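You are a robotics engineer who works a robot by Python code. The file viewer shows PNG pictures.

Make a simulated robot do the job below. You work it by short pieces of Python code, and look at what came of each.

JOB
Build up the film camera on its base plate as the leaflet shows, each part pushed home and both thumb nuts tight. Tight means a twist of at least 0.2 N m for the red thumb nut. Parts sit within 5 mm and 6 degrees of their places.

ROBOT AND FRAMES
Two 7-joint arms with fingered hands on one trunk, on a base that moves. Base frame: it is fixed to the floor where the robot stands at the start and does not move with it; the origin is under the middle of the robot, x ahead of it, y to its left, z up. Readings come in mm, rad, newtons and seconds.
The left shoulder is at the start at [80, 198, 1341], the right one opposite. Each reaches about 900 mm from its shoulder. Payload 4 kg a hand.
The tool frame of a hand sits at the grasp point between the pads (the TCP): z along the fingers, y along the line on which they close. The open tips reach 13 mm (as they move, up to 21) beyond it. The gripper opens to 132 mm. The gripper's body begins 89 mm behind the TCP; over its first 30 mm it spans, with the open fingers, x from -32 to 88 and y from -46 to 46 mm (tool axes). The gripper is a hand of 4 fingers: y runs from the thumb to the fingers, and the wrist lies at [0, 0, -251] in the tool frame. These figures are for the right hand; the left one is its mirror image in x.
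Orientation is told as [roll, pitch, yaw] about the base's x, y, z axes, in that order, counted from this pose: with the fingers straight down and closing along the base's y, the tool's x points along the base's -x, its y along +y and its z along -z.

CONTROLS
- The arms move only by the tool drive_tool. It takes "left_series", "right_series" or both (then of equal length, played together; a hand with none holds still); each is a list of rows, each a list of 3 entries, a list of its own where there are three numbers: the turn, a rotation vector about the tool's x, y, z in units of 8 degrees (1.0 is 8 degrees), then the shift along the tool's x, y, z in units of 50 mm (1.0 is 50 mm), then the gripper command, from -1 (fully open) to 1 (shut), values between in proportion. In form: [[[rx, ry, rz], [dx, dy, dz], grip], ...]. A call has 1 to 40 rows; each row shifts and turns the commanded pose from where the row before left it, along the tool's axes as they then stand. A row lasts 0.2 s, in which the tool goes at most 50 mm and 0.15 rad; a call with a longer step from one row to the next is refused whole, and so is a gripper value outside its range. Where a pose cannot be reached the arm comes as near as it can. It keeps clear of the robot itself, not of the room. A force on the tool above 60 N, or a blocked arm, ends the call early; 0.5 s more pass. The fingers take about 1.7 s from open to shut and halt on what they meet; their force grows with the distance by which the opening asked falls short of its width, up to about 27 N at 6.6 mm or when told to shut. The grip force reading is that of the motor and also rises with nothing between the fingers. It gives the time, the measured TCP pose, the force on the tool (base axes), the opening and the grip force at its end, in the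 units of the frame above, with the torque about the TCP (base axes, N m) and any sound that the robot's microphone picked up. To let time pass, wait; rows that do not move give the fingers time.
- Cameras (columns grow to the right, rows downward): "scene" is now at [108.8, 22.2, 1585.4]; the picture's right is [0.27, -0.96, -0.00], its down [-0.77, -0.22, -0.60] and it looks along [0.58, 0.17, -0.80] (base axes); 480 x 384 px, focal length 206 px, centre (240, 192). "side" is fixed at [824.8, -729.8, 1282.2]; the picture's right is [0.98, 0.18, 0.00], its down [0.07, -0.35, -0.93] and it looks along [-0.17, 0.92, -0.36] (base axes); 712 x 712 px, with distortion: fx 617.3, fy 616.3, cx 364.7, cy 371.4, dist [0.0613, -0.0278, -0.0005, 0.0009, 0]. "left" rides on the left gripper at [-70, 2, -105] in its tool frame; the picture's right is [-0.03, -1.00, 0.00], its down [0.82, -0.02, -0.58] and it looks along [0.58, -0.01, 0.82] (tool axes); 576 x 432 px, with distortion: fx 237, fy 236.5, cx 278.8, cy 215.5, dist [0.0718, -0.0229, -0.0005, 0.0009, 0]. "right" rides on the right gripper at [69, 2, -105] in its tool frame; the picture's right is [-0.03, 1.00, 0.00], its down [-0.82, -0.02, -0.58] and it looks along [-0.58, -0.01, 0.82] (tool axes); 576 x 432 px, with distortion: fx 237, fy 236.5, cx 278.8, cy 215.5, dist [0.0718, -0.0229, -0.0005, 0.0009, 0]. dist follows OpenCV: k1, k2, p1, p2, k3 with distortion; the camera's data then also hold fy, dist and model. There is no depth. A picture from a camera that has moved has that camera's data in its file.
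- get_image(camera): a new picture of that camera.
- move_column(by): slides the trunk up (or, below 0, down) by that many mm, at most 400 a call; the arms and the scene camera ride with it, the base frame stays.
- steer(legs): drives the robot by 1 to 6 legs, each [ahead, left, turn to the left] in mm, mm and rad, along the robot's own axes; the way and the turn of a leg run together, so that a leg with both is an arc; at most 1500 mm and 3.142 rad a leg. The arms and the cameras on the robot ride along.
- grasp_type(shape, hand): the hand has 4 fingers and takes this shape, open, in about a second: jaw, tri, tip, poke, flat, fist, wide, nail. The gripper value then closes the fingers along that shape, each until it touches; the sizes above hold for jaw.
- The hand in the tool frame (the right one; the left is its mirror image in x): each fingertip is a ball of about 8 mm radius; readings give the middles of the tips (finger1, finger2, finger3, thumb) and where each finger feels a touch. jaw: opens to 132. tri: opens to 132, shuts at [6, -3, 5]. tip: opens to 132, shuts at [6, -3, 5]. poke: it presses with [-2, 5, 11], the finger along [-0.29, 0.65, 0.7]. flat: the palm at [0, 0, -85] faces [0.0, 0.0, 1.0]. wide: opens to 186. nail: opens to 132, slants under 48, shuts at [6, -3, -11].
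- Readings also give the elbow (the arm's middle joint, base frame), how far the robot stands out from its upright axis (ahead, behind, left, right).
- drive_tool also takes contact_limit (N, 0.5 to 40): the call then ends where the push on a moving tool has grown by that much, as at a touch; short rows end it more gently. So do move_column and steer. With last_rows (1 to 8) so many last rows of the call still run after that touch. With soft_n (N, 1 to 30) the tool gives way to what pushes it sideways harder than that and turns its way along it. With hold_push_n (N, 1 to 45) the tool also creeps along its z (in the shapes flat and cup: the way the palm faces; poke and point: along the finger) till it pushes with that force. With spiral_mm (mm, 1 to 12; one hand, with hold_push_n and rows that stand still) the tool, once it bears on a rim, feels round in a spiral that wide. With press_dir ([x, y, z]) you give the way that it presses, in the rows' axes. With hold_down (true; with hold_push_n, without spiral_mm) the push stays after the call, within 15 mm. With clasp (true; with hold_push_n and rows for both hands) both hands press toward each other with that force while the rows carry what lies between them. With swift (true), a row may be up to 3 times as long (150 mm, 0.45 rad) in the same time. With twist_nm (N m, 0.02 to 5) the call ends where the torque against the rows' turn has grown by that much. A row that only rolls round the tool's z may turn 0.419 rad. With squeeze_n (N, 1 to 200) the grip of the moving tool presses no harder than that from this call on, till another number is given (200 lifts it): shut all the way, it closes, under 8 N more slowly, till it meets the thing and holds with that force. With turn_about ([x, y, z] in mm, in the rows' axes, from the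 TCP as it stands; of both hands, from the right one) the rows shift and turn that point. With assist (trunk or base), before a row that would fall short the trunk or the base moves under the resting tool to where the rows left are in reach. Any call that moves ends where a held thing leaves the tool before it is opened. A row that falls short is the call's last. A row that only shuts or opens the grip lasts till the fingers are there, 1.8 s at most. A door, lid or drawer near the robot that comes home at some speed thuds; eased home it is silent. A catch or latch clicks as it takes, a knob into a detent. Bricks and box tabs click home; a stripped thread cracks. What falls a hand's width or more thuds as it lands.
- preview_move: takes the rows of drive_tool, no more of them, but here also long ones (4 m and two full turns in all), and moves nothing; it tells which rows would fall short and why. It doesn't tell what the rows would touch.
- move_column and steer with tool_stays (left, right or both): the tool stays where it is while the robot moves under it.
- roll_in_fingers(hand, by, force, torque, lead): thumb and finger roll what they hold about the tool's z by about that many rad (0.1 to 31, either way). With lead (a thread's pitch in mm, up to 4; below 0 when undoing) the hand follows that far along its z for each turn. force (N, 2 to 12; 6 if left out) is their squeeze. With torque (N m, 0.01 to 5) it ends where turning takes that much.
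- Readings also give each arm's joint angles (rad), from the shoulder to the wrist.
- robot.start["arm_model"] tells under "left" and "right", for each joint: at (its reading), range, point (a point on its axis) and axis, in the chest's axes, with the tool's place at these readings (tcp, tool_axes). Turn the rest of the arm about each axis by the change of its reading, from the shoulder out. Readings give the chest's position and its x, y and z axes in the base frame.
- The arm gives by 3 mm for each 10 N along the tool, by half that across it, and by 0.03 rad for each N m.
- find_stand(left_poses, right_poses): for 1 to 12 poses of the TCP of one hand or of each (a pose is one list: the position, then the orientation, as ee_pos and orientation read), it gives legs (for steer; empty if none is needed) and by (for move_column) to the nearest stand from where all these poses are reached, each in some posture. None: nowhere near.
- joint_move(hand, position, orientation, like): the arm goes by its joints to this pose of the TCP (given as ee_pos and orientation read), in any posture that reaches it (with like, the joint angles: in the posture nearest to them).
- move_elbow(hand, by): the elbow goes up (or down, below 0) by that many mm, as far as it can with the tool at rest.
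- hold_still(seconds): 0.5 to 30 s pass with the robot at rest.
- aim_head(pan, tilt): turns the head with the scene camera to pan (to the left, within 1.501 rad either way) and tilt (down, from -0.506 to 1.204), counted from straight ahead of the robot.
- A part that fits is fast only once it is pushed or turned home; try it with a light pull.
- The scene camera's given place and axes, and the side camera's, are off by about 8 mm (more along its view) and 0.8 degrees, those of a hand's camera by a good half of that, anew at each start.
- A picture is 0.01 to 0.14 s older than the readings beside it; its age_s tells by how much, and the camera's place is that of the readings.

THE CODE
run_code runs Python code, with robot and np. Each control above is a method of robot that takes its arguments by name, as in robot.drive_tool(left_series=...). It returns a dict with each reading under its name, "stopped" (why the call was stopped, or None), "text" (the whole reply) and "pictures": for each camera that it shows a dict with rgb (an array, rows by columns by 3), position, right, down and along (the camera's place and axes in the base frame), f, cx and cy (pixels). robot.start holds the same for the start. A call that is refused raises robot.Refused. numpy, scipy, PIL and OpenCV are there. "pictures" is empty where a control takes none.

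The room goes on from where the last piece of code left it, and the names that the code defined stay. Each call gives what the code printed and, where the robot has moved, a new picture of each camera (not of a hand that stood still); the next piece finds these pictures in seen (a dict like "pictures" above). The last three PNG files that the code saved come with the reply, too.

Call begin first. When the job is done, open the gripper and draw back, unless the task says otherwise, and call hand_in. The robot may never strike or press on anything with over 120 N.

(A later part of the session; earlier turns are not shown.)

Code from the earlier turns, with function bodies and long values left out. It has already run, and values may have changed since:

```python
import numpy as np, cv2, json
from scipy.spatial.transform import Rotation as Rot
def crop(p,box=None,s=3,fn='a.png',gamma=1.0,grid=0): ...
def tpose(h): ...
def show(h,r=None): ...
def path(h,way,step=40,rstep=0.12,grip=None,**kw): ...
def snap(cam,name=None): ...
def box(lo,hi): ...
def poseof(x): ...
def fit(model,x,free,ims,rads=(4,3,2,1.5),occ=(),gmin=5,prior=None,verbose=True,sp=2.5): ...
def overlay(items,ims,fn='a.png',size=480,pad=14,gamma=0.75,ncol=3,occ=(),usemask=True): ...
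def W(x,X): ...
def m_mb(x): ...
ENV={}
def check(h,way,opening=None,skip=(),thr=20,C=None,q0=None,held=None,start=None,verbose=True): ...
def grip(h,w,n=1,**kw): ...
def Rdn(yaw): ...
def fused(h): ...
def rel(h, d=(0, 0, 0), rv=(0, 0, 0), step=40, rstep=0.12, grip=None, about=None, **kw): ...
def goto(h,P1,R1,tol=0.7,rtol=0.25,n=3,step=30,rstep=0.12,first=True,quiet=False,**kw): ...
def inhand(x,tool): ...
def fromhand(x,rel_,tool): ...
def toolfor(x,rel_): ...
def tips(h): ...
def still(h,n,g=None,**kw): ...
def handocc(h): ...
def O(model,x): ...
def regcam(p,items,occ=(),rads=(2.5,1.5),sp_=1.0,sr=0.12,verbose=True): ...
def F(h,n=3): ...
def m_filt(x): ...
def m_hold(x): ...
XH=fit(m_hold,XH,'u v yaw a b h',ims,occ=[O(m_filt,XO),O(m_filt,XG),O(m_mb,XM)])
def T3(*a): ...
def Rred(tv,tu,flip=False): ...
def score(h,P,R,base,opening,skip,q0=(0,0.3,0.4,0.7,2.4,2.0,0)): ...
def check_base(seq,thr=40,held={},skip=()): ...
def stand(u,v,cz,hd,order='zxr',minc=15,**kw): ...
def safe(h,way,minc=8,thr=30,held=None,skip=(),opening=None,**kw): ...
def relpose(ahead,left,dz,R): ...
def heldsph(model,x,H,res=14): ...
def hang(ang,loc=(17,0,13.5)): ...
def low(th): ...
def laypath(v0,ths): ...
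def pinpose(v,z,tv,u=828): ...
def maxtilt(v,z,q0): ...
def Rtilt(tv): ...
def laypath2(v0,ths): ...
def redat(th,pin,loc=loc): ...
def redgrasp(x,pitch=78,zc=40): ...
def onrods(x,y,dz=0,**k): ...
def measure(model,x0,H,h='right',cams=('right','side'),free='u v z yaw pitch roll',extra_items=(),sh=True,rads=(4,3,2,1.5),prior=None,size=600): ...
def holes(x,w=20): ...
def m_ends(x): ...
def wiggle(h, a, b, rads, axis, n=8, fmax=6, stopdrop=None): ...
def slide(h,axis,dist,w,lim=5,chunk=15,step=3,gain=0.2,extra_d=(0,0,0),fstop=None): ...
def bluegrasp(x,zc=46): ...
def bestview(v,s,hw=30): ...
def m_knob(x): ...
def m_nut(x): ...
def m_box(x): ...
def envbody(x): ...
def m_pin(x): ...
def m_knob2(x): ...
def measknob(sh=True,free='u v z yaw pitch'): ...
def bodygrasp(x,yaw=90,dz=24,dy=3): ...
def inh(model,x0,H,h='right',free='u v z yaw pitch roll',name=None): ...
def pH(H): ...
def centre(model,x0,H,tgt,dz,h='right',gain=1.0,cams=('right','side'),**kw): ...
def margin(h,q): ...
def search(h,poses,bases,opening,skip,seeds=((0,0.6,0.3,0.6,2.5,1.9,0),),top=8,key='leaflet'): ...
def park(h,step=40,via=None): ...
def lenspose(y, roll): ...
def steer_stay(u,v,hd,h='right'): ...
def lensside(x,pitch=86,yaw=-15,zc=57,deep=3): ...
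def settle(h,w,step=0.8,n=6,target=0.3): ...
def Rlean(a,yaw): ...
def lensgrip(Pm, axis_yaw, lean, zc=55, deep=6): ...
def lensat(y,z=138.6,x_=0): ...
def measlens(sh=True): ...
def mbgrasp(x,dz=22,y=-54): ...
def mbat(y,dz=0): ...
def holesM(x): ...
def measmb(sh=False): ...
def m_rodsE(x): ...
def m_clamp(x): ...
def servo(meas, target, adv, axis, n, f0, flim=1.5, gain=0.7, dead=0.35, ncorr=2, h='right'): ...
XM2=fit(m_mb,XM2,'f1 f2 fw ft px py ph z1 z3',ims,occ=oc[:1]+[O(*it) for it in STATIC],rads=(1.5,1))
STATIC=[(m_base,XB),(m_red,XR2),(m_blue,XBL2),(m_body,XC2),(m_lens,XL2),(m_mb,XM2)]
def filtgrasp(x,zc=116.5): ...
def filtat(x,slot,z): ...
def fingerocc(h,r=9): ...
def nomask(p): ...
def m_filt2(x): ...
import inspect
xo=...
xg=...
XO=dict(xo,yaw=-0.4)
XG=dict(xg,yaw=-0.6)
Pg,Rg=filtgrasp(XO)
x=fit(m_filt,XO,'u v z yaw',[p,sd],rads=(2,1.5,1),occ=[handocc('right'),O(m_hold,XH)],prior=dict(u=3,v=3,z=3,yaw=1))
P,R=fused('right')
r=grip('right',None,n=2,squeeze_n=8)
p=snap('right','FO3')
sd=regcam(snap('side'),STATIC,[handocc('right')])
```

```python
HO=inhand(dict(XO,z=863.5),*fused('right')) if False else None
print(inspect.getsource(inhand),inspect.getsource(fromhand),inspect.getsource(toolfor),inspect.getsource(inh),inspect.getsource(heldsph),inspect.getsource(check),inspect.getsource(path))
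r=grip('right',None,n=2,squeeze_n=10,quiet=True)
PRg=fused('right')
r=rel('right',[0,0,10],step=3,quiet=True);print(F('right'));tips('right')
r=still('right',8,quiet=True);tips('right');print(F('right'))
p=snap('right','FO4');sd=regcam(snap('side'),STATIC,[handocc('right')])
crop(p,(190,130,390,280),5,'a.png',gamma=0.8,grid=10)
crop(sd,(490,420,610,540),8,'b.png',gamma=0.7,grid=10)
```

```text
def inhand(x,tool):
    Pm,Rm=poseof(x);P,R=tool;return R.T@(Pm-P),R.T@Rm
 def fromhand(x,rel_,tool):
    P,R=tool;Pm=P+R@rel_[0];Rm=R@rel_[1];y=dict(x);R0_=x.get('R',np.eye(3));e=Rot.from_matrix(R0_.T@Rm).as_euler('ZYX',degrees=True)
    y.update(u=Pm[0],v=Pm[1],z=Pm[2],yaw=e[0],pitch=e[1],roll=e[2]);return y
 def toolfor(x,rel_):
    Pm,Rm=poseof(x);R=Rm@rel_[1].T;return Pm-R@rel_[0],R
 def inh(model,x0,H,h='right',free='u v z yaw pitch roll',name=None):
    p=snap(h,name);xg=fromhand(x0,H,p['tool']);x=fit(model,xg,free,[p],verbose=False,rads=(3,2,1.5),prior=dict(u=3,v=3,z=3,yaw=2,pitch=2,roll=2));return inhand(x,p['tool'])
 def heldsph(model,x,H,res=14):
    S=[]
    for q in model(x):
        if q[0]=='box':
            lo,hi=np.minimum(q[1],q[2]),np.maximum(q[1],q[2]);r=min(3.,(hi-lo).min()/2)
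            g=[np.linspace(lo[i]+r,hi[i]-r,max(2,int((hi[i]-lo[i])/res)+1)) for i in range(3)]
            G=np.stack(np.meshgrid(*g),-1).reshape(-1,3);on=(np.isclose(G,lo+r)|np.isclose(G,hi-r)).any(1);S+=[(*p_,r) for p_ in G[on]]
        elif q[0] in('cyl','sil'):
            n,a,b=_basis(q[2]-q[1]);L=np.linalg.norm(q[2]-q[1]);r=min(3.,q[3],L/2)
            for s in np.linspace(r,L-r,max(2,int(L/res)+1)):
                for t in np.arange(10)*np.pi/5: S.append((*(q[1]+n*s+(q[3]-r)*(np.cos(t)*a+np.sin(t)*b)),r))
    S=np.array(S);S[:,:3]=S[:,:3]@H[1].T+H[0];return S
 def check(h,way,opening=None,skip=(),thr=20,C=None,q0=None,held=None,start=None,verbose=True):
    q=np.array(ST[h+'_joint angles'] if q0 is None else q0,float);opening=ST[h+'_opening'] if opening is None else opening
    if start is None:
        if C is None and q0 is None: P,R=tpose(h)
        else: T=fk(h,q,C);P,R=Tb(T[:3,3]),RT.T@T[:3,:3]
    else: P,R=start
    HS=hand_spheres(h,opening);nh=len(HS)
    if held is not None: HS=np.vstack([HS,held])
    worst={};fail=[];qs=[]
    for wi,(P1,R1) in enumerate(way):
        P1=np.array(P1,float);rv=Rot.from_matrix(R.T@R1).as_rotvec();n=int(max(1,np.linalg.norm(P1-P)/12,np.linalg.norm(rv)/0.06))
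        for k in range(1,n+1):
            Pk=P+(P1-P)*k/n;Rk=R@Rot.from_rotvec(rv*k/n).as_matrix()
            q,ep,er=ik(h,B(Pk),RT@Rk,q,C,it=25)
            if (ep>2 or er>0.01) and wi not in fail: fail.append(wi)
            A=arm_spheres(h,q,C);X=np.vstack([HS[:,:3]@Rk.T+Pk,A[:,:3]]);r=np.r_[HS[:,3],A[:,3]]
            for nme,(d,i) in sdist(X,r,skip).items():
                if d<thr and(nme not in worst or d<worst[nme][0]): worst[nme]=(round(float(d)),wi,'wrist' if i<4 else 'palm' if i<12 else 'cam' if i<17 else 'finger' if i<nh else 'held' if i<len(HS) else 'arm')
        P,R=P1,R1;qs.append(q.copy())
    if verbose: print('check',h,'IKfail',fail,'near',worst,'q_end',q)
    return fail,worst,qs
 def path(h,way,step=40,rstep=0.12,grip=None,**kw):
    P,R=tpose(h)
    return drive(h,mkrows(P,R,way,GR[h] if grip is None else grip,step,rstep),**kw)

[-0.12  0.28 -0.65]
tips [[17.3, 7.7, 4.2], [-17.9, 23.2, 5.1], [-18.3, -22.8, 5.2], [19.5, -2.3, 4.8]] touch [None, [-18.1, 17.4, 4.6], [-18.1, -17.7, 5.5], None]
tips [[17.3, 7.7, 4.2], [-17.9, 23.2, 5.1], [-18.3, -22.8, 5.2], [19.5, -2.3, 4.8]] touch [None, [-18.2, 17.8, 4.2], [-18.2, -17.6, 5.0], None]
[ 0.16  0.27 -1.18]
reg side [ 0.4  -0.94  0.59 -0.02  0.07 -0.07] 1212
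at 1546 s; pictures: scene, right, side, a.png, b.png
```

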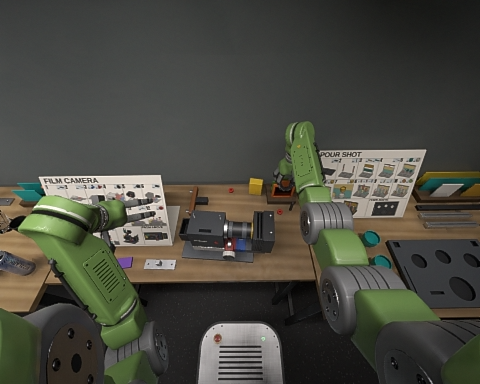

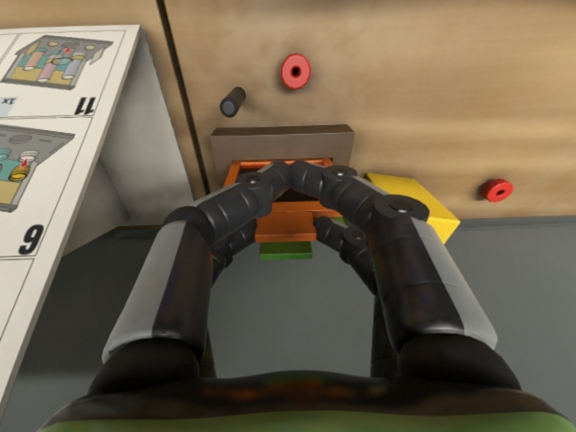

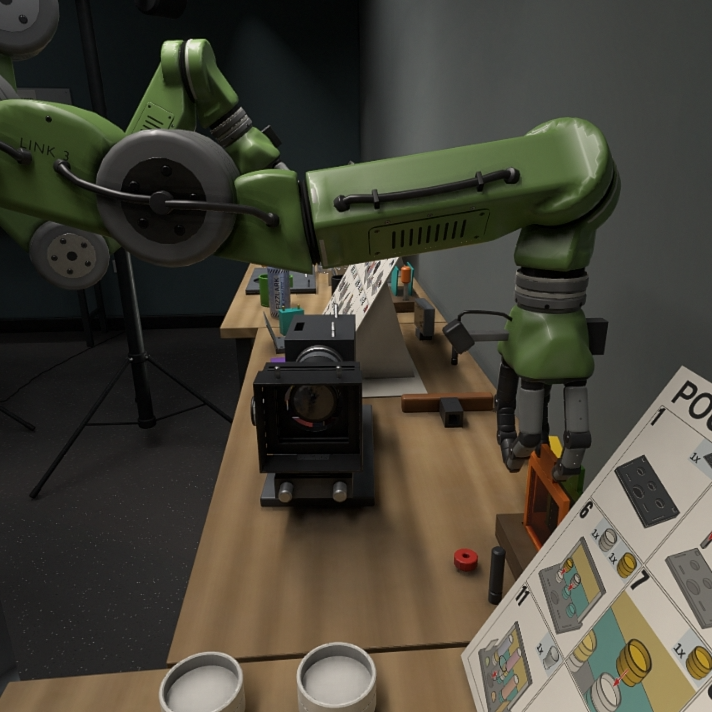

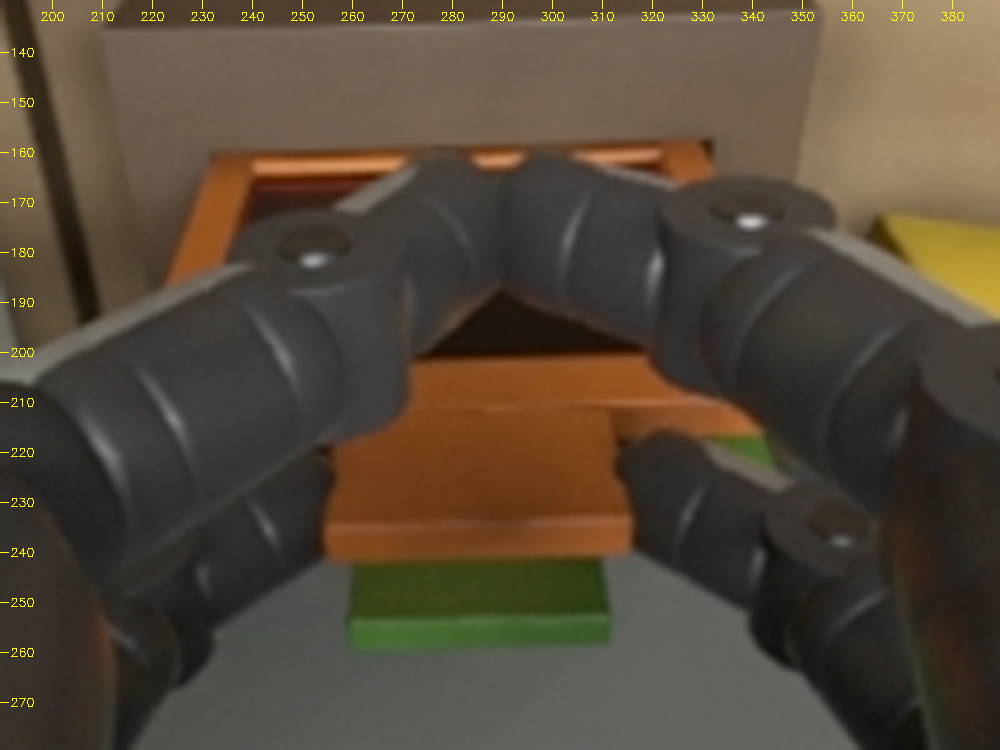

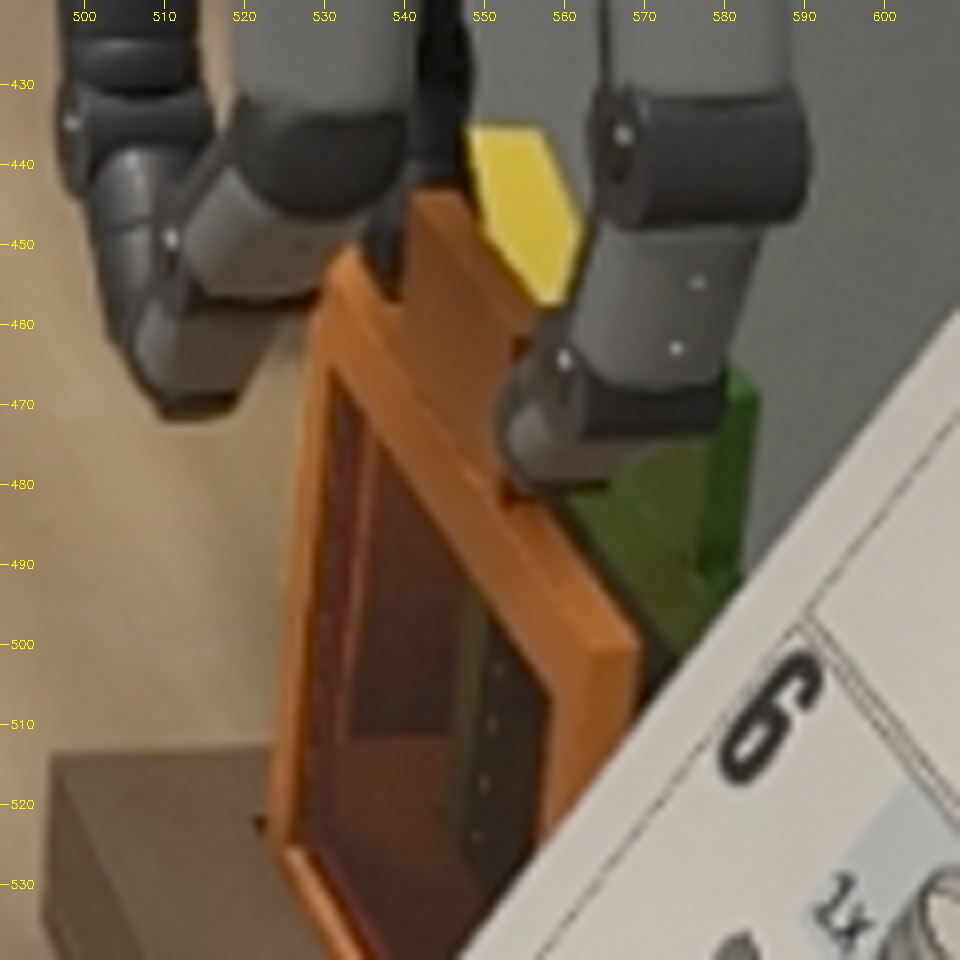

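```python
HO=inhand(dict(XO,z=864,v=-419.0),PRg)
r=rel('right',[0,0,22],step=4,quiet=True);tips('right');print(F('right'))
r=rel('right',[0,0,30],step=6,quiet=True);r=still('right',4,quiet=True);tips('right');print(F('right'))
x,ims=measure(m_filt,XO,HO)
crop(ims[1],(470,370,620,560),6,'b.png',gamma=0.7,grid=10)
```

```text
tips [[17.3, 7.7, 4.2], [-17.9, 23.2, 5.1], [-18.3, -22.8, 5.2], [19.5, -2.3, 4.8]] touch [None, [-17.8, 17.8, 5.3], [-18.3, -18.4, 4.6], None]
[ 0.11  0.07 -0.44]
tips [[17.3, 7.7, 4.2], [-17.9, 23.2, 5.1], [-18.3, -22.8, 5.2], [19.5, -2.3, 4.8]] touch [None, [-17.4, 18.5, 4.8], [-18.1, -17.7, 4.4], None]
[ 0.17  0.01 -0.24]
u=814.8(0.2) v=-419.4(0.4) z=928.0(0.4) yaw=-0.8(0.2) pitch=-1.7(0.2) roll=0.9(0.5) | n,med: [(86, 0.5), (181, 0.43)]
at 1556 s; pictures: scene, right, side, a.png, b.png
```

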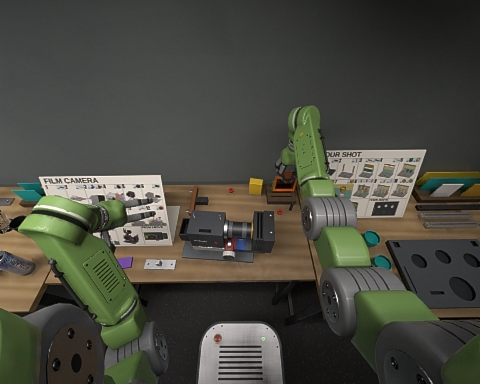

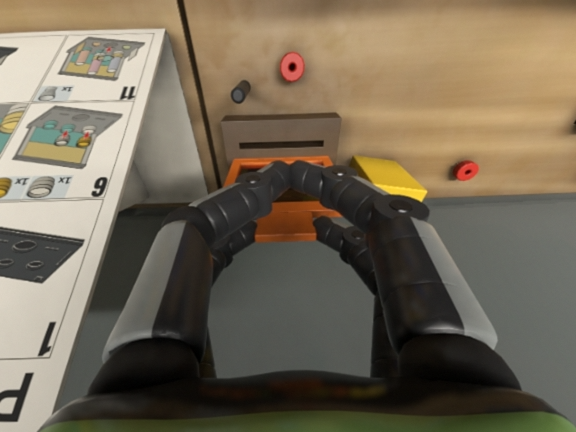

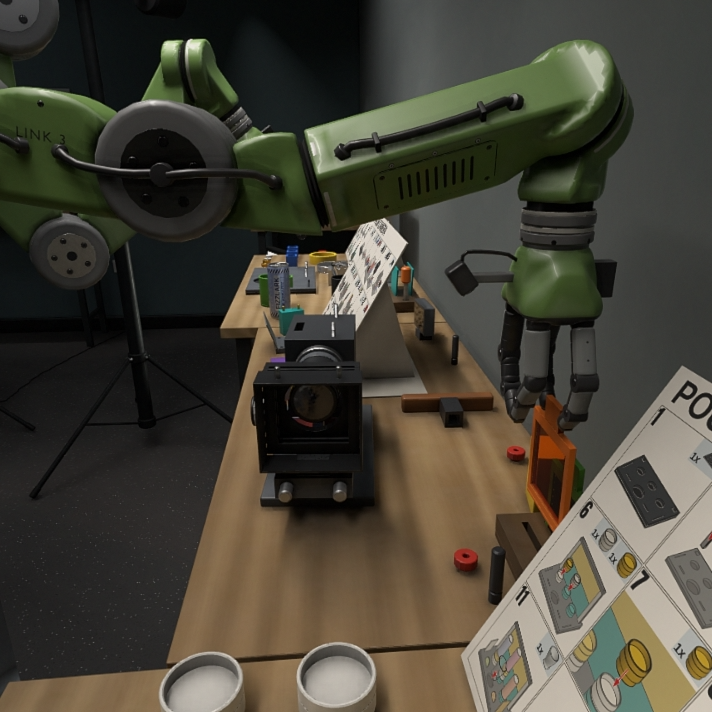

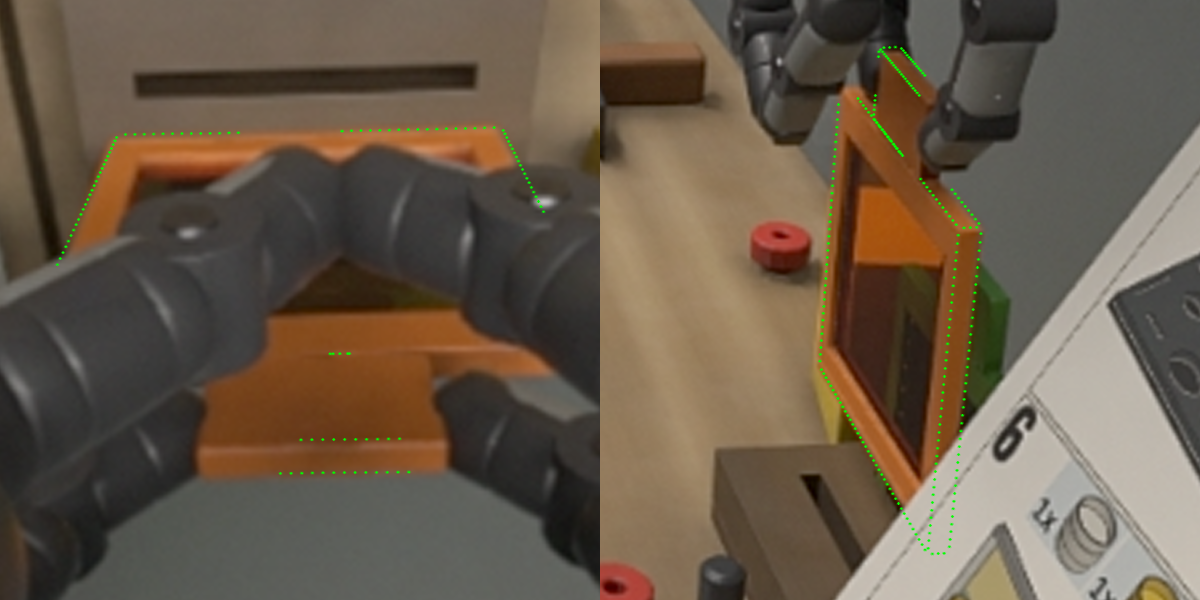

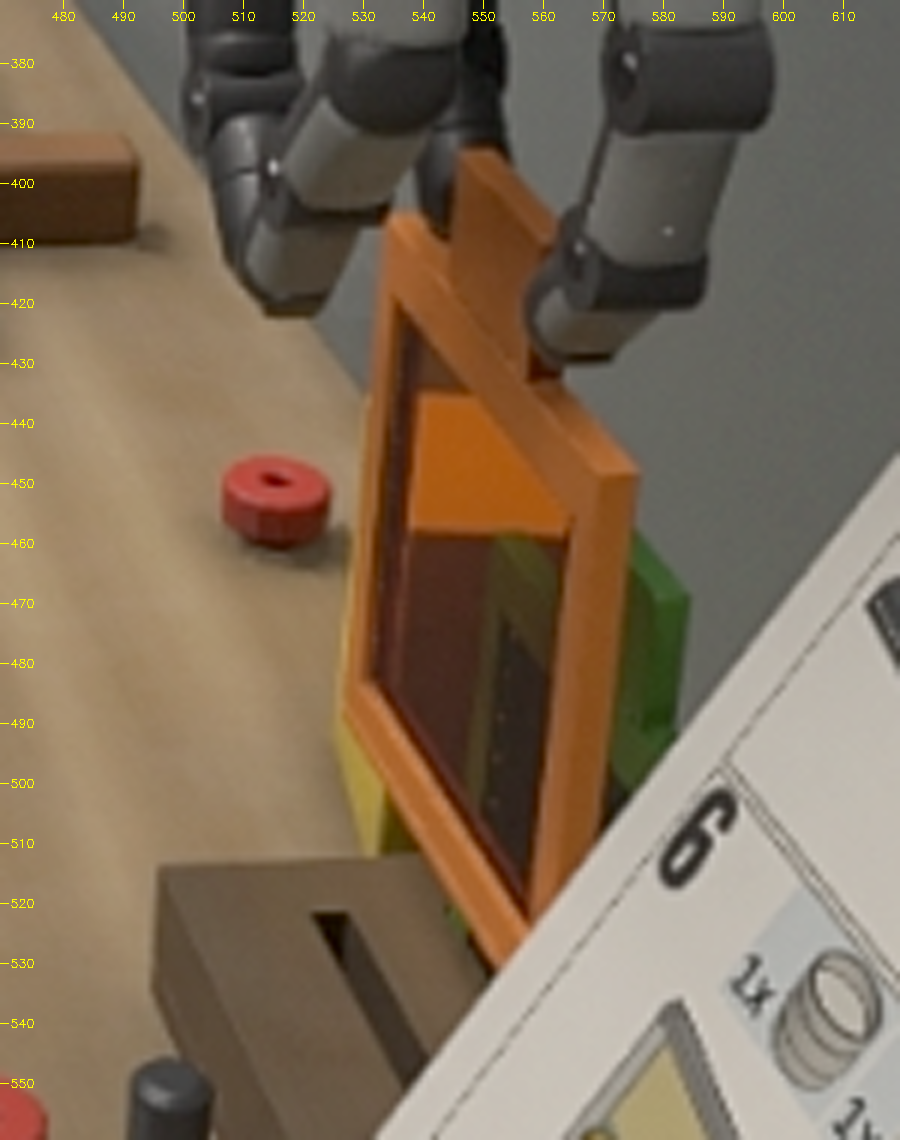

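```python
x0=fromhand(XO,HO,fused('right'));x0=dict(x0,h=95,z=x0['z']+7.9)
x=fit(m_filt,x0,'u v z yaw pitch roll h w th',ims,occ=[handocc('right')],rads=(3,2,1.5),prior=dict(u=3,v=3,z=3,yaw=2,pitch=2,roll=2,h=5,w=1,th=1))
overlay([(m_filt,x)],ims,size=600,occ=[handocc('right')])
HO2=inhand(x,fused('right'));print(HO2[0],Rot.from_matrix(HO2[1]@Rdn(0)).as_rotvec()*57.3 if 0 else HO2[1].round(3))
print(ENV.keys())
```

```text
u=813.8(0.3) v=-420.5(0.4) z=930.5(0.7) yaw=-0.6(0.2) pitch=-0.7(0.3) roll=-0.3(0.5) h=97.5(1.1) w=93.5(0.6) th=24.2(0.5) | n,med: [(82, 0.13), (192, 0.31)]
[-17.57  -0.31 116.71] [[-1.   -0.01  0.01]
 [-0.01  1.    0.  ]
 [-0.01  0.   -1.  ]]
dict_keys(['table', 'wall', 'tableR', 'cupsR', 'tableL', 'canL', 'cupL', 'leafletR', 'base', 'holder', 'ant1', 'battery', 'floor', 'apron', 'legR', 'legL', 'rods', 'orange', 'green', 'ant2', 'mon', 'handle', 'topplate', 'leaflet', 'leafletfoot', 'leafletrib', 'red', 'blue', 'nut1', 'knob', 'body', 'lens', 'mb'])
at 1559 s; pictures: a.png
```

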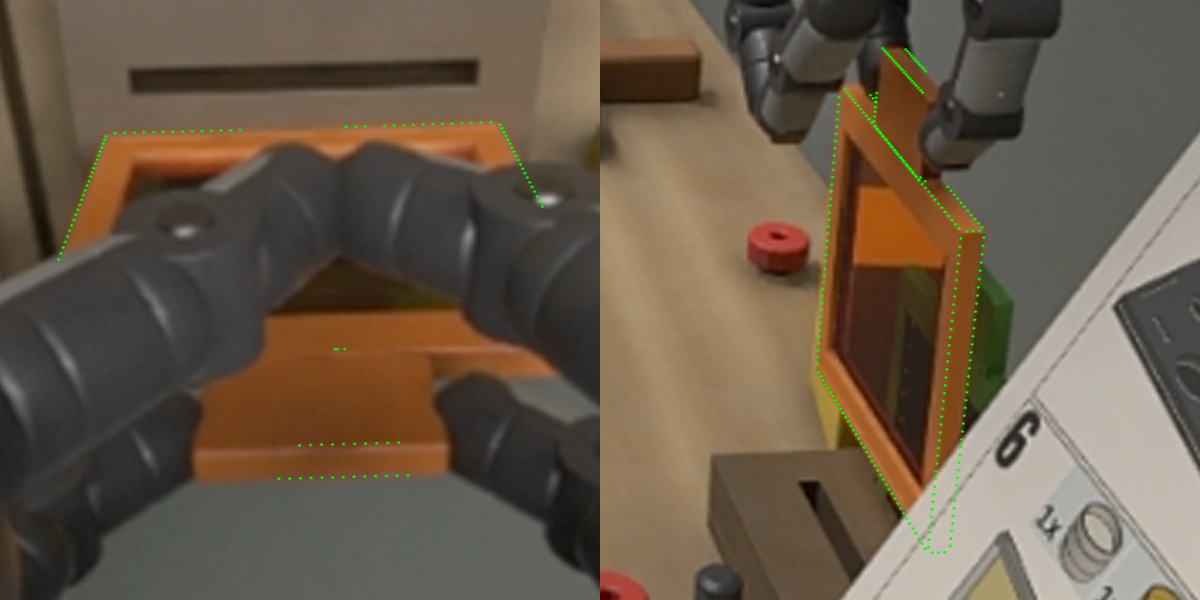

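```python
XO=dict(XO,h=97.5,w=94,th=23.5);HO=HO2;ENV.pop('orange',None)
print(robot.start['arm_model']['right'] if 0 else [ (j['range']) for j in robot.start['arm_model']['right']['joints']] if 'joints' in robot.start['arm_model']['right'] else robot.start['arm_model']['right'].keys())
def filtat(x,slot,z,s=1):
    p_=W(XM2,[0,XM2[slot],z]);return dict(x,u=p_[0],v=p_[1],z=p_[2],yaw=XM2['yaw']+90*s,pitch=0,roll=0)
for s in (1,-1):
    poses=[toolfor(filtat(XO,'f1',z,s),HO) for z in (165,50)]
    print(s,poses[0][0])
    o=search('right',poses,[(u,v,1430,hd) for u in (-60,-30,0,30) for v in (-300,-225,-150,-50) for hd in (0,)],40,('mb',),seeds=((0,0.6,0.3,1.0,2.5,1.9,-0.6*s+0.8-0.9*s),),top=6)
```

```text
dict_keys(['at', 'range', 'point', 'axis', 'slides', 'tcp', 'tool_axes'])
1 [ 585.32 -302.09 1180.67]
(-60, -300, 1430, 0) {'lens': 25} 0.17 [-0.34  0.96  0.43  0.62  1.99  2.69 -0.73] [-0.34  0.94  0.07  0.82  2.27  2.33 -0.45]
(-60, -225, 1430, 0) {'lens': 25} 0.05 [-0.22  0.81  0.63  0.61  1.88  2.81 -0.96] [-0.22  0.8   0.19  0.92  2.17  2.47 -0.67]
(-60, -50, 1430, 0) {'lens': 25} 0.03 [ 0.09  0.73  0.74  0.58  1.86  2.83 -1.29] [ 0.09  0.72  0.29  0.93  2.13  2.51 -1.01]
(0, -225, 1430, 0) {'lens': 25} 0.03 [-0.24  0.43  1.21  0.41  1.86  2.83 -0.96] [-0.24  0.36  0.78  0.83  2.08  2.58 -0.74]
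(0, -300, 1430, 0) {'lens': 25} 0.03 [-0.37  0.56  1.01  0.47  1.85  2.84 -0.83] [-0.38  0.52  0.56  0.87  2.09  2.57 -0.59]
(-30, -150, 1430, 0) {'lens': 25} 0.02 [-0.09  0.53  1.05  0.47  1.85  2.84 -1.12] [-0.09  0.49  0.6   0.88  2.08  2.58 -0.88]
-1 [ 587.83 -270.46 1180.67]
(-60, -300, 1430, 0) {'lens': 24} 0.2 [-0.37  1.04  0.31  0.63  2.09  2.6   2.53] [-0.38  1.02  0.01  0.76  2.36  2.23  2.8 ]
(-60, -225, 1430, 0) {'lens': 24} 0.1 [-0.26  0.86  0.53  0.65  1.95  2.77  2.27] [-0.26  0.85  0.13  0.91  2.24  2.4   2.57]
(-30, -300, 1430, 0) {'lens': 24} 0.05 [-0.39  0.84  0.55  0.68  1.9   2.82  2.36] [-0.4   0.85  0.1   0.96  2.21  2.44  2.68]
(0, -225, 1430, 0) {'lens': 24} 0.03 [-0.28  0.47  1.13  0.46  1.89  2.83  2.24] [-0.29  0.42  0.69  0.86  2.12  2.57  2.47]
(30, -300, 1430, 0) {'lens': 24} 0.03 [-0.44  0.46  1.13  0.47  1.89  2.83  2.39] [-0.44  0.41  0.69  0.87  2.11  2.57  2.62]
(-60, -150, 1430, 0) {'lens': 24} 0.02 [-0.13  0.76  0.68  0.63  1.88  2.84  2.08] [-0.13  0.76  0.21  0.97  2.17  2.5   2.37]
at 1559 s; pictures: none, as the robot has not moved
```

```python
hs=heldsph(m_filt,XO,HO)
P,R=tpose('right')
safe('right',[(P+[-10,25,30],R)],held=hs,skip=('green',),step=10,quiet=True);tips('right')
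stand(-60,-300,1430,0,'x',held={'right':hs}) if 'held.get' in inspect.getsource(check_base) or 'held[' in inspect.getsource(check_base) else print('check held arg')
```

```text
check right IKfail [] near {} q_end [-0.06  0.56  0.7   0.64  2.21  2.43  0.69]
tips [[17.3, 7.7, 4.2], [-17.9, 23.2, 5.1], [-18.3, -22.8, 5.2], [19.5, -2.3, 4.8]] touch [None, [-18.1, 18.0, 5.4], [-17.6, -17.8, 5.3], None]
base check {}
stand (array([ -64.38, -293.71,    0.  ]), np.float64(-0.34377467707849424)) 1428.3
at 1566 s; pictures: scene, right, left, side
```

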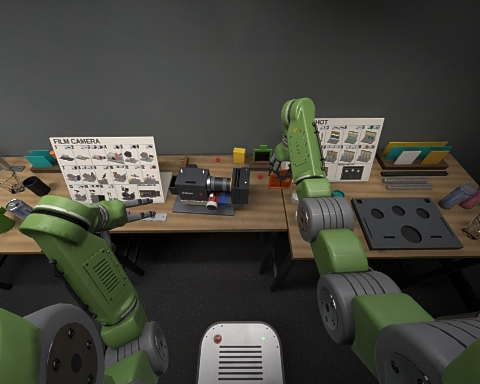

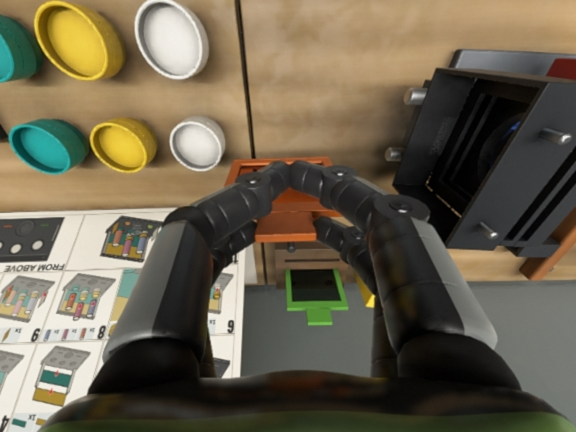

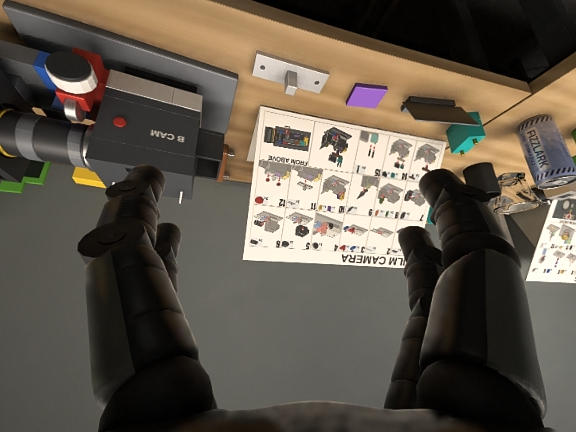

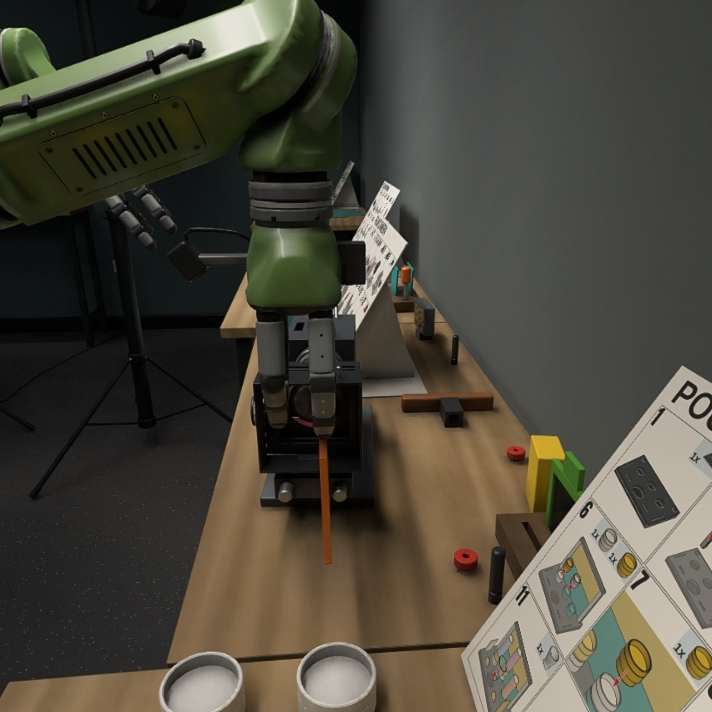

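```python
P,R=tpose('right');print(P)
Pa,Ra=toolfor(filtat(XO,'f1',170,-1),HO)
way=[([590,-440,1130],Rdn(-50)),([590,-410,1185],Rdn(-94.6)),(Pa,Ra)]
safe('right',way,held=hs,step=15,rstep=0.08,quiet=True);tips('right')
r=goto('right',Pa,Ra,n=1,first=False)
x,ims=measure(m_filt,XO,HO,extra_items=[(m_mb,XM2)])
```

```text
[ 575.1  -469.24 1077.  ]
check right IKfail [] near {'mb': (9, 2, 'held')} q_end [-0.38  1.12  0.15  0.74  2.04  2.67  2.48]
tips [[17.3, 7.7, 4.2], [-17.9, 23.2, 5.1], [-18.3, -22.8, 5.2], [19.5, -2.3, 4.8]] touch [None, [-17.7, 18.0, 4.6], [-17.8, -17.5, 4.4], None]
right at [ 587.92 -270.69 1184.98] err [-0.08  0.18  0.69] [ 0.24  0.01 -0.35] F [ 0.37 -0.52 -1.2 ] q [-0.38  1.    0.44  0.51  2.14  2.53  2.58] chestz 1431.5
u=586.4(0.2) v=-286.0(0.3) z=1066.2(0.1) yaw=-92.4(0.4) pitch=0.5(0.2) roll=-0.0(0.2) | n,med: [(82, 0.24), (252, 0.32)]
at 1580 s; pictures: scene, right, side, a.png
```

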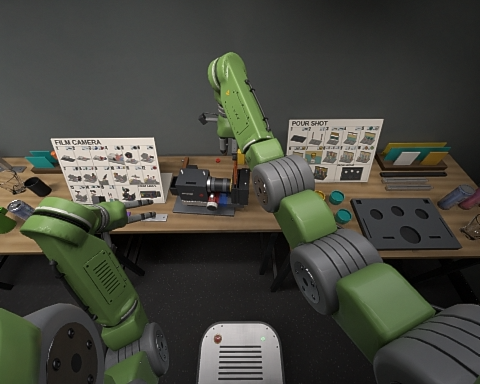

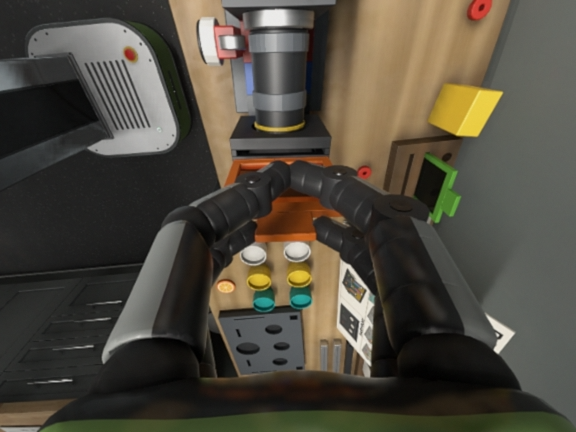

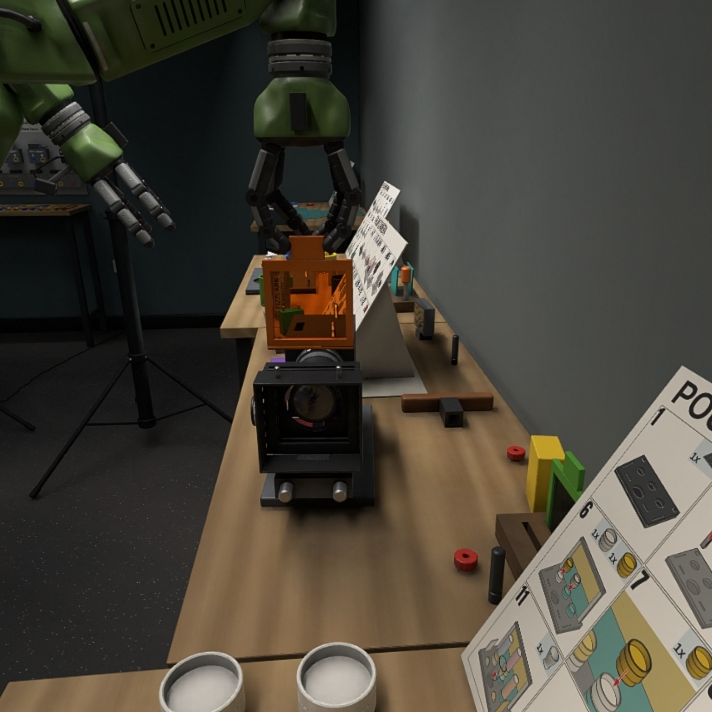

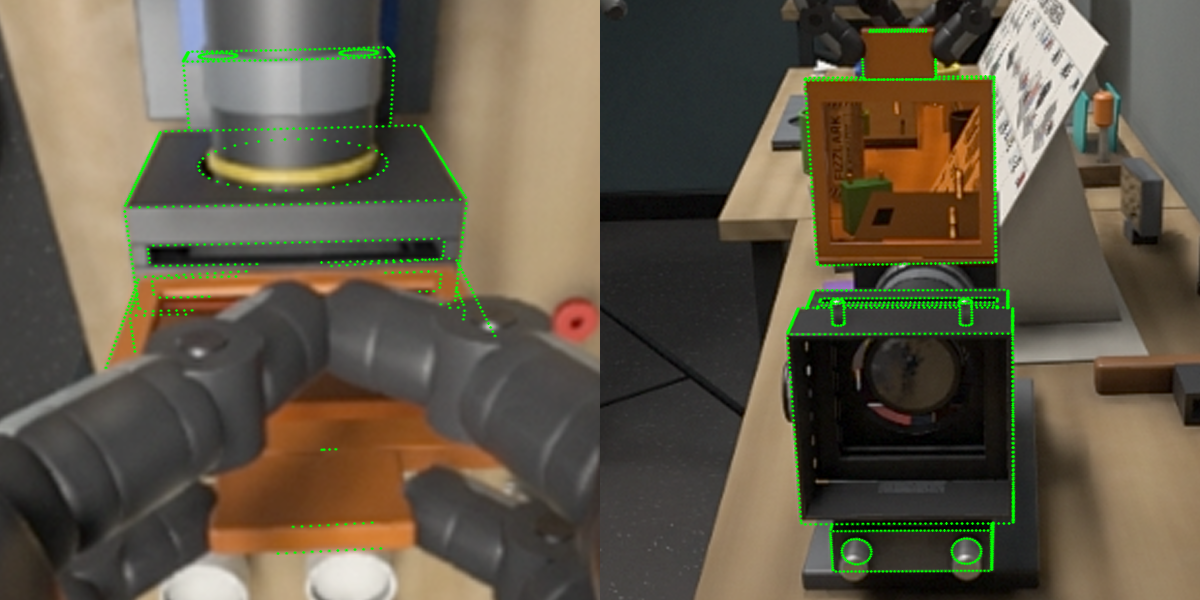

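```python
x=fit(m_filt,x,'u v z yaw pitch roll h w th',ims,occ=[handocc('right')],rads=(2,1.5,1),prior=dict(u=3,v=3,z=3,yaw=2,pitch=2,roll=2,h=5,w=1,th=1))
xm=fit(m_mb,XM2,'u v yaw f1 fw ft',ims,occ=[handocc('right'),O(m_filt,x)]+[O(*it) for it in STATIC[:-1]],rads=(2,1.5,1),prior=dict(u=1,v=1,yaw=1,f1=1,fw=1,ft=1))
def inmb(x,pts=((0,0,0),)):
    Pm,Rm=poseof(XM2);return np.array([Rm.T@(W(x,list(p_))-Pm) for p_ in pts])
print(inmb(x,[(0,-47,0),(0,47,0),(0,0,120)]))
crop(ims[0],(220,130,345,185),9,'b.png',gamma=0.7,grid=10)
crop(ims[1],(250,225,375,395),6,'c.png',gamma=0.6,grid=10)
```

```text
u=586.1(0.2) v=-285.9(0.3) z=1066.4(0.3) yaw=-92.5(0.4) pitch=0.4(0.2) roll=-0.3(0.2) h=97.0(0.3) w=93.4(0.2) th=24.1(0.4) | n,med: [(75, 0.24), (237, 0.23)]
u=589.2(0.2) v=-247.6(0.1) yaw=-4.6(0.2) f1=-36.9(0.2) fw=47.2(0.5) ft=3.4(0.2) | n,med: [(246, 0.24), (540, 0.25)]
[[-47.47 -38.39 167.82]
 [ 46.46 -34.91 167.59]
 [ -0.23 -36.09 287.7 ]]
at 1580 s; pictures: b.png, c.png
```

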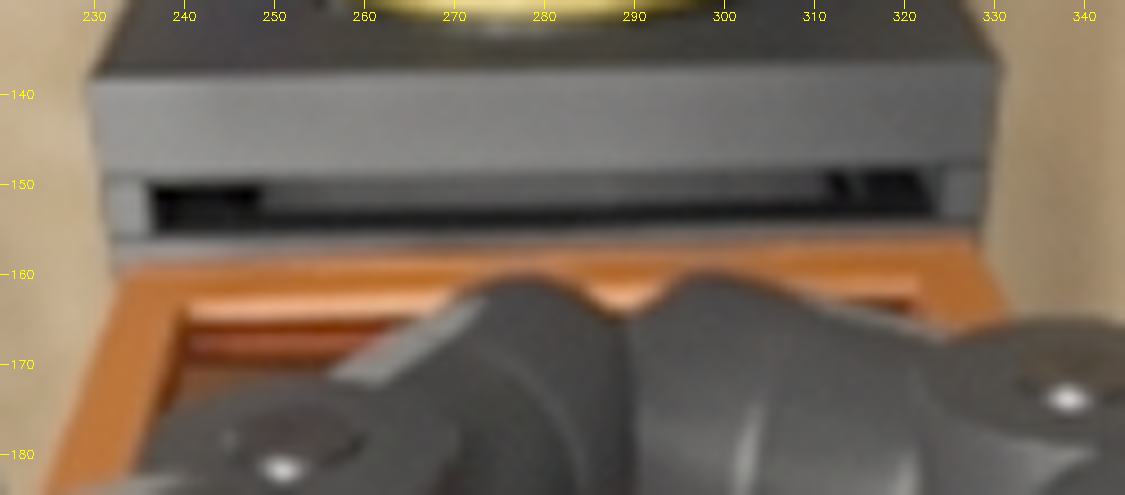

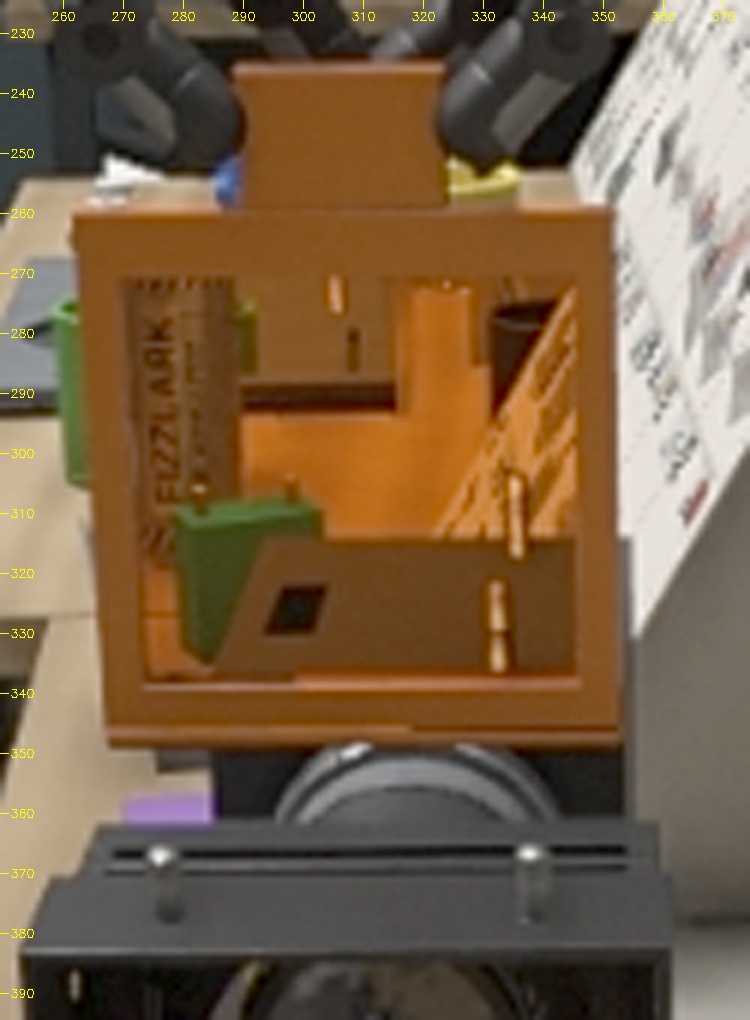

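```python
def m_filt(x):
    t,w=x['t']/2,x['w']/2;l=x.get('lip',3.6);tl=x.get('tl',1.5)
    return [box([-t,-w,l],[t,w,x['h']]),box([-t,-x['tw']/2,x['h']],[t,x['tw']/2,x['h']+x['th']]),box([-tl,-w+0.5,0],[tl,w-0.5,l])]
XO=dict(XO,h=97,w=93.4,th=24,lip=3.6,tl=1.5)
HO=inhand(x,fused('right'))
rel('right',[0,0,-13],rv=[0,0,-1.4],about=W(x,[0,0,0]),step=4,quiet=True);still('right',3,quiet=True)
x,ims=measure(m_filt,XO,HO,sh=False)
print(inmb(x,[(0,-47,0),(0,47,0),(0,0,120)]))
crop(ims[0],(220,130,345,185),9,'b.png',gamma=0.7,grid=10)
crop(ims[1],(250,335,375,395),9,'c.png',gamma=0.6,grid=10)
```

```text
u=585.6(0.2) v=-285.3(0.2) z=1053.2(0.1) yaw=-95.3(0.3) pitch=0.7(0.1) roll=0.0(0.2) | n,med: [(94, 0.31), (302, 0.24)]
[[-48.01 -35.68 154.31]
 [ 45.98 -36.74 154.59]
 [ -1.37 -36.36 274.45]]
at 1587 s; pictures: scene, right, side, b.png, c.png
```

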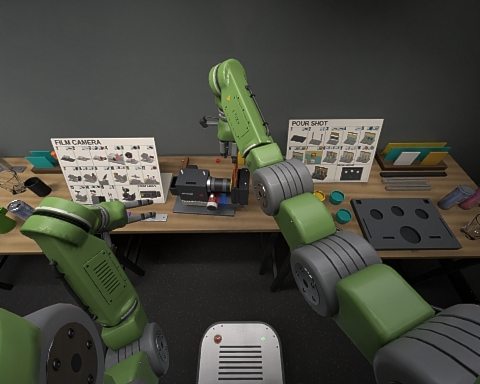

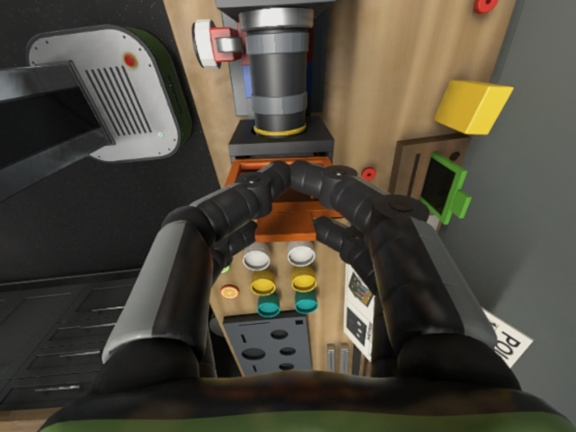

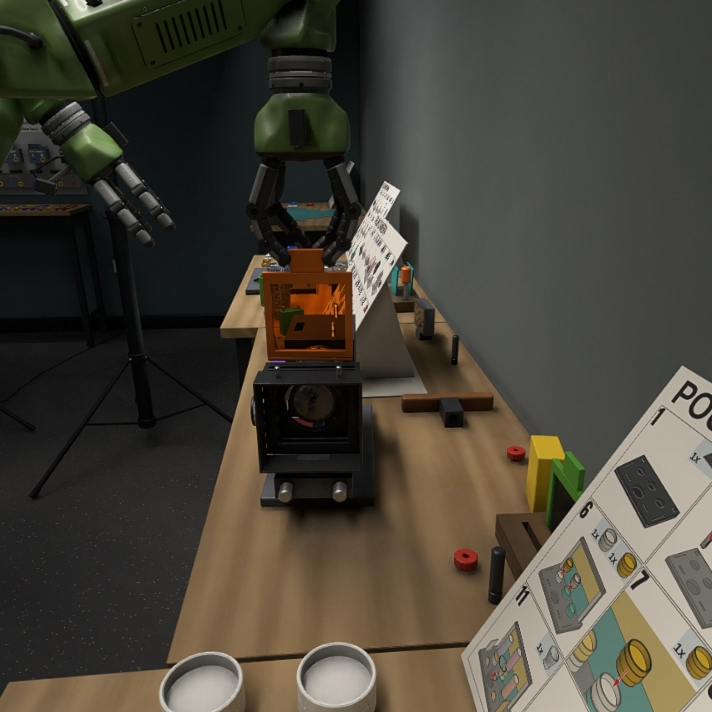

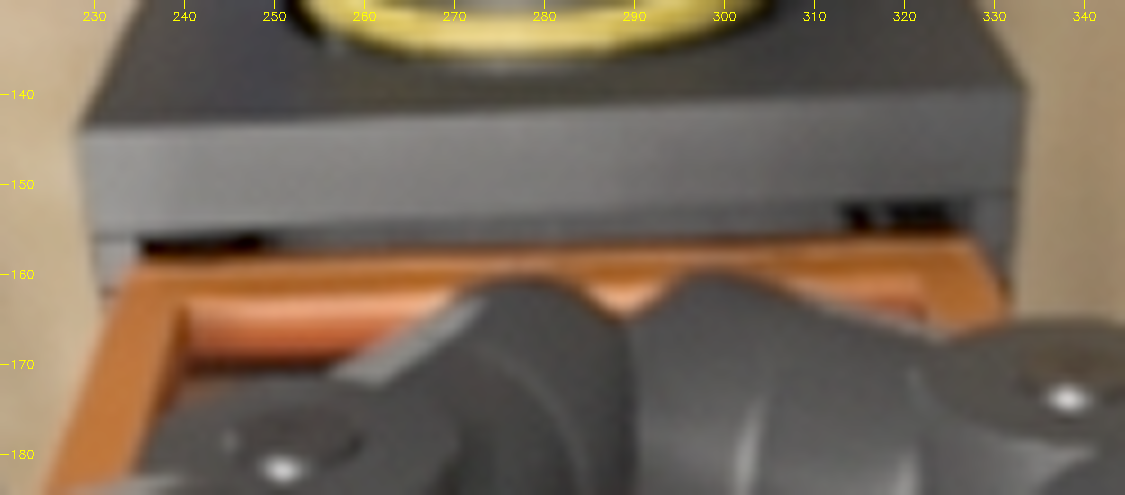

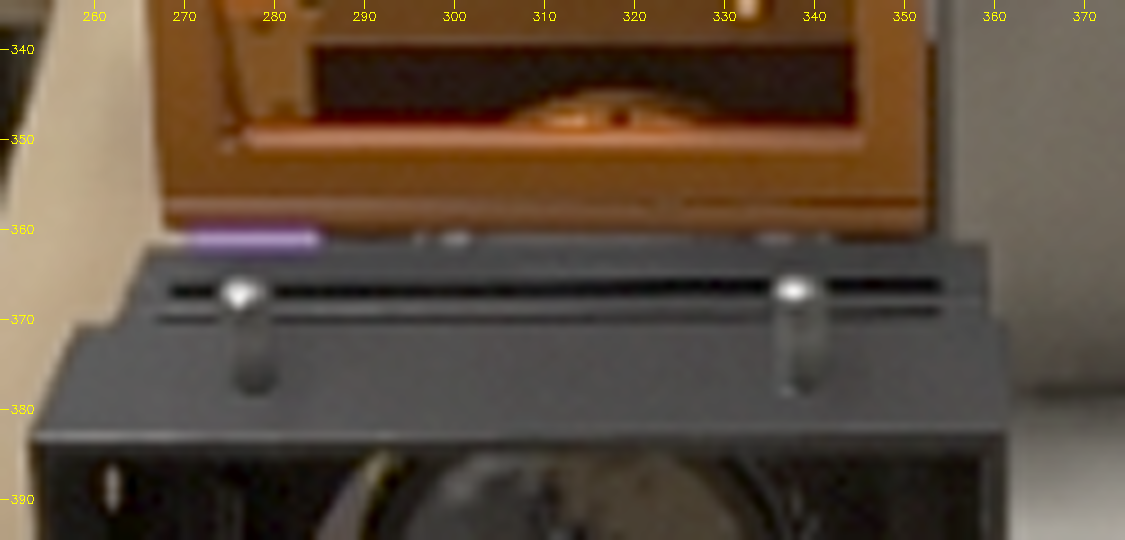

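```python
Rm=poseof(XM2)[1]
rel('right',Rm@[1.1,-0.8,-4],rv=[0,0,0.6],about=W(x,[0,0,0]),step=2,quiet=True);still('right',3,quiet=True)
HO=inhand(x,ims[0]['tool'])
x,ims=measure(m_filt,XO,HO,sh=False)
print(inmb(x,[(0,-47,0),(0,47,0),(0,0,120)]))
f0=F('right');print(f0)
def stepdown(n,adv,f0,flim=1.5,h='right',axis=(0,0,-1)):
    axis=np.array(axis,float);P0=tpose(h)[0]
    for i in range(n):
        r=rel(h,axis*adv,step=max(1.2,adv/2),quiet=True);f=F(h)-f0;print('  adv %.1f F'%((tpose(h)[0]-P0)@axis),f,r['stopped'] or '')
        if -f@axis>flim or r['stopped']: return False
    return True
crop(ims[0],(220,130,345,185),9,'b.png',gamma=0.7,grid=10)
crop(ims[1],(250,335,375,395),9,'c.png',gamma=0.6,grid=10)
```

```text
u=586.4(0.2) v=-285.5(0.2) z=1050.4(0.1) yaw=-94.7(0.3) pitch=0.8(0.1) roll=-0.1(0.2) | n,med: [(96, 0.27), (286, 0.24)]
[[-47.17 -36.4  151.63]
 [ 46.83 -36.48 151.73]
 [ -0.3  -36.69 271.68]]
[ 0.13  0.18 -0.68]
at 1594 s; pictures: scene, right, side, b.png, c.png
```

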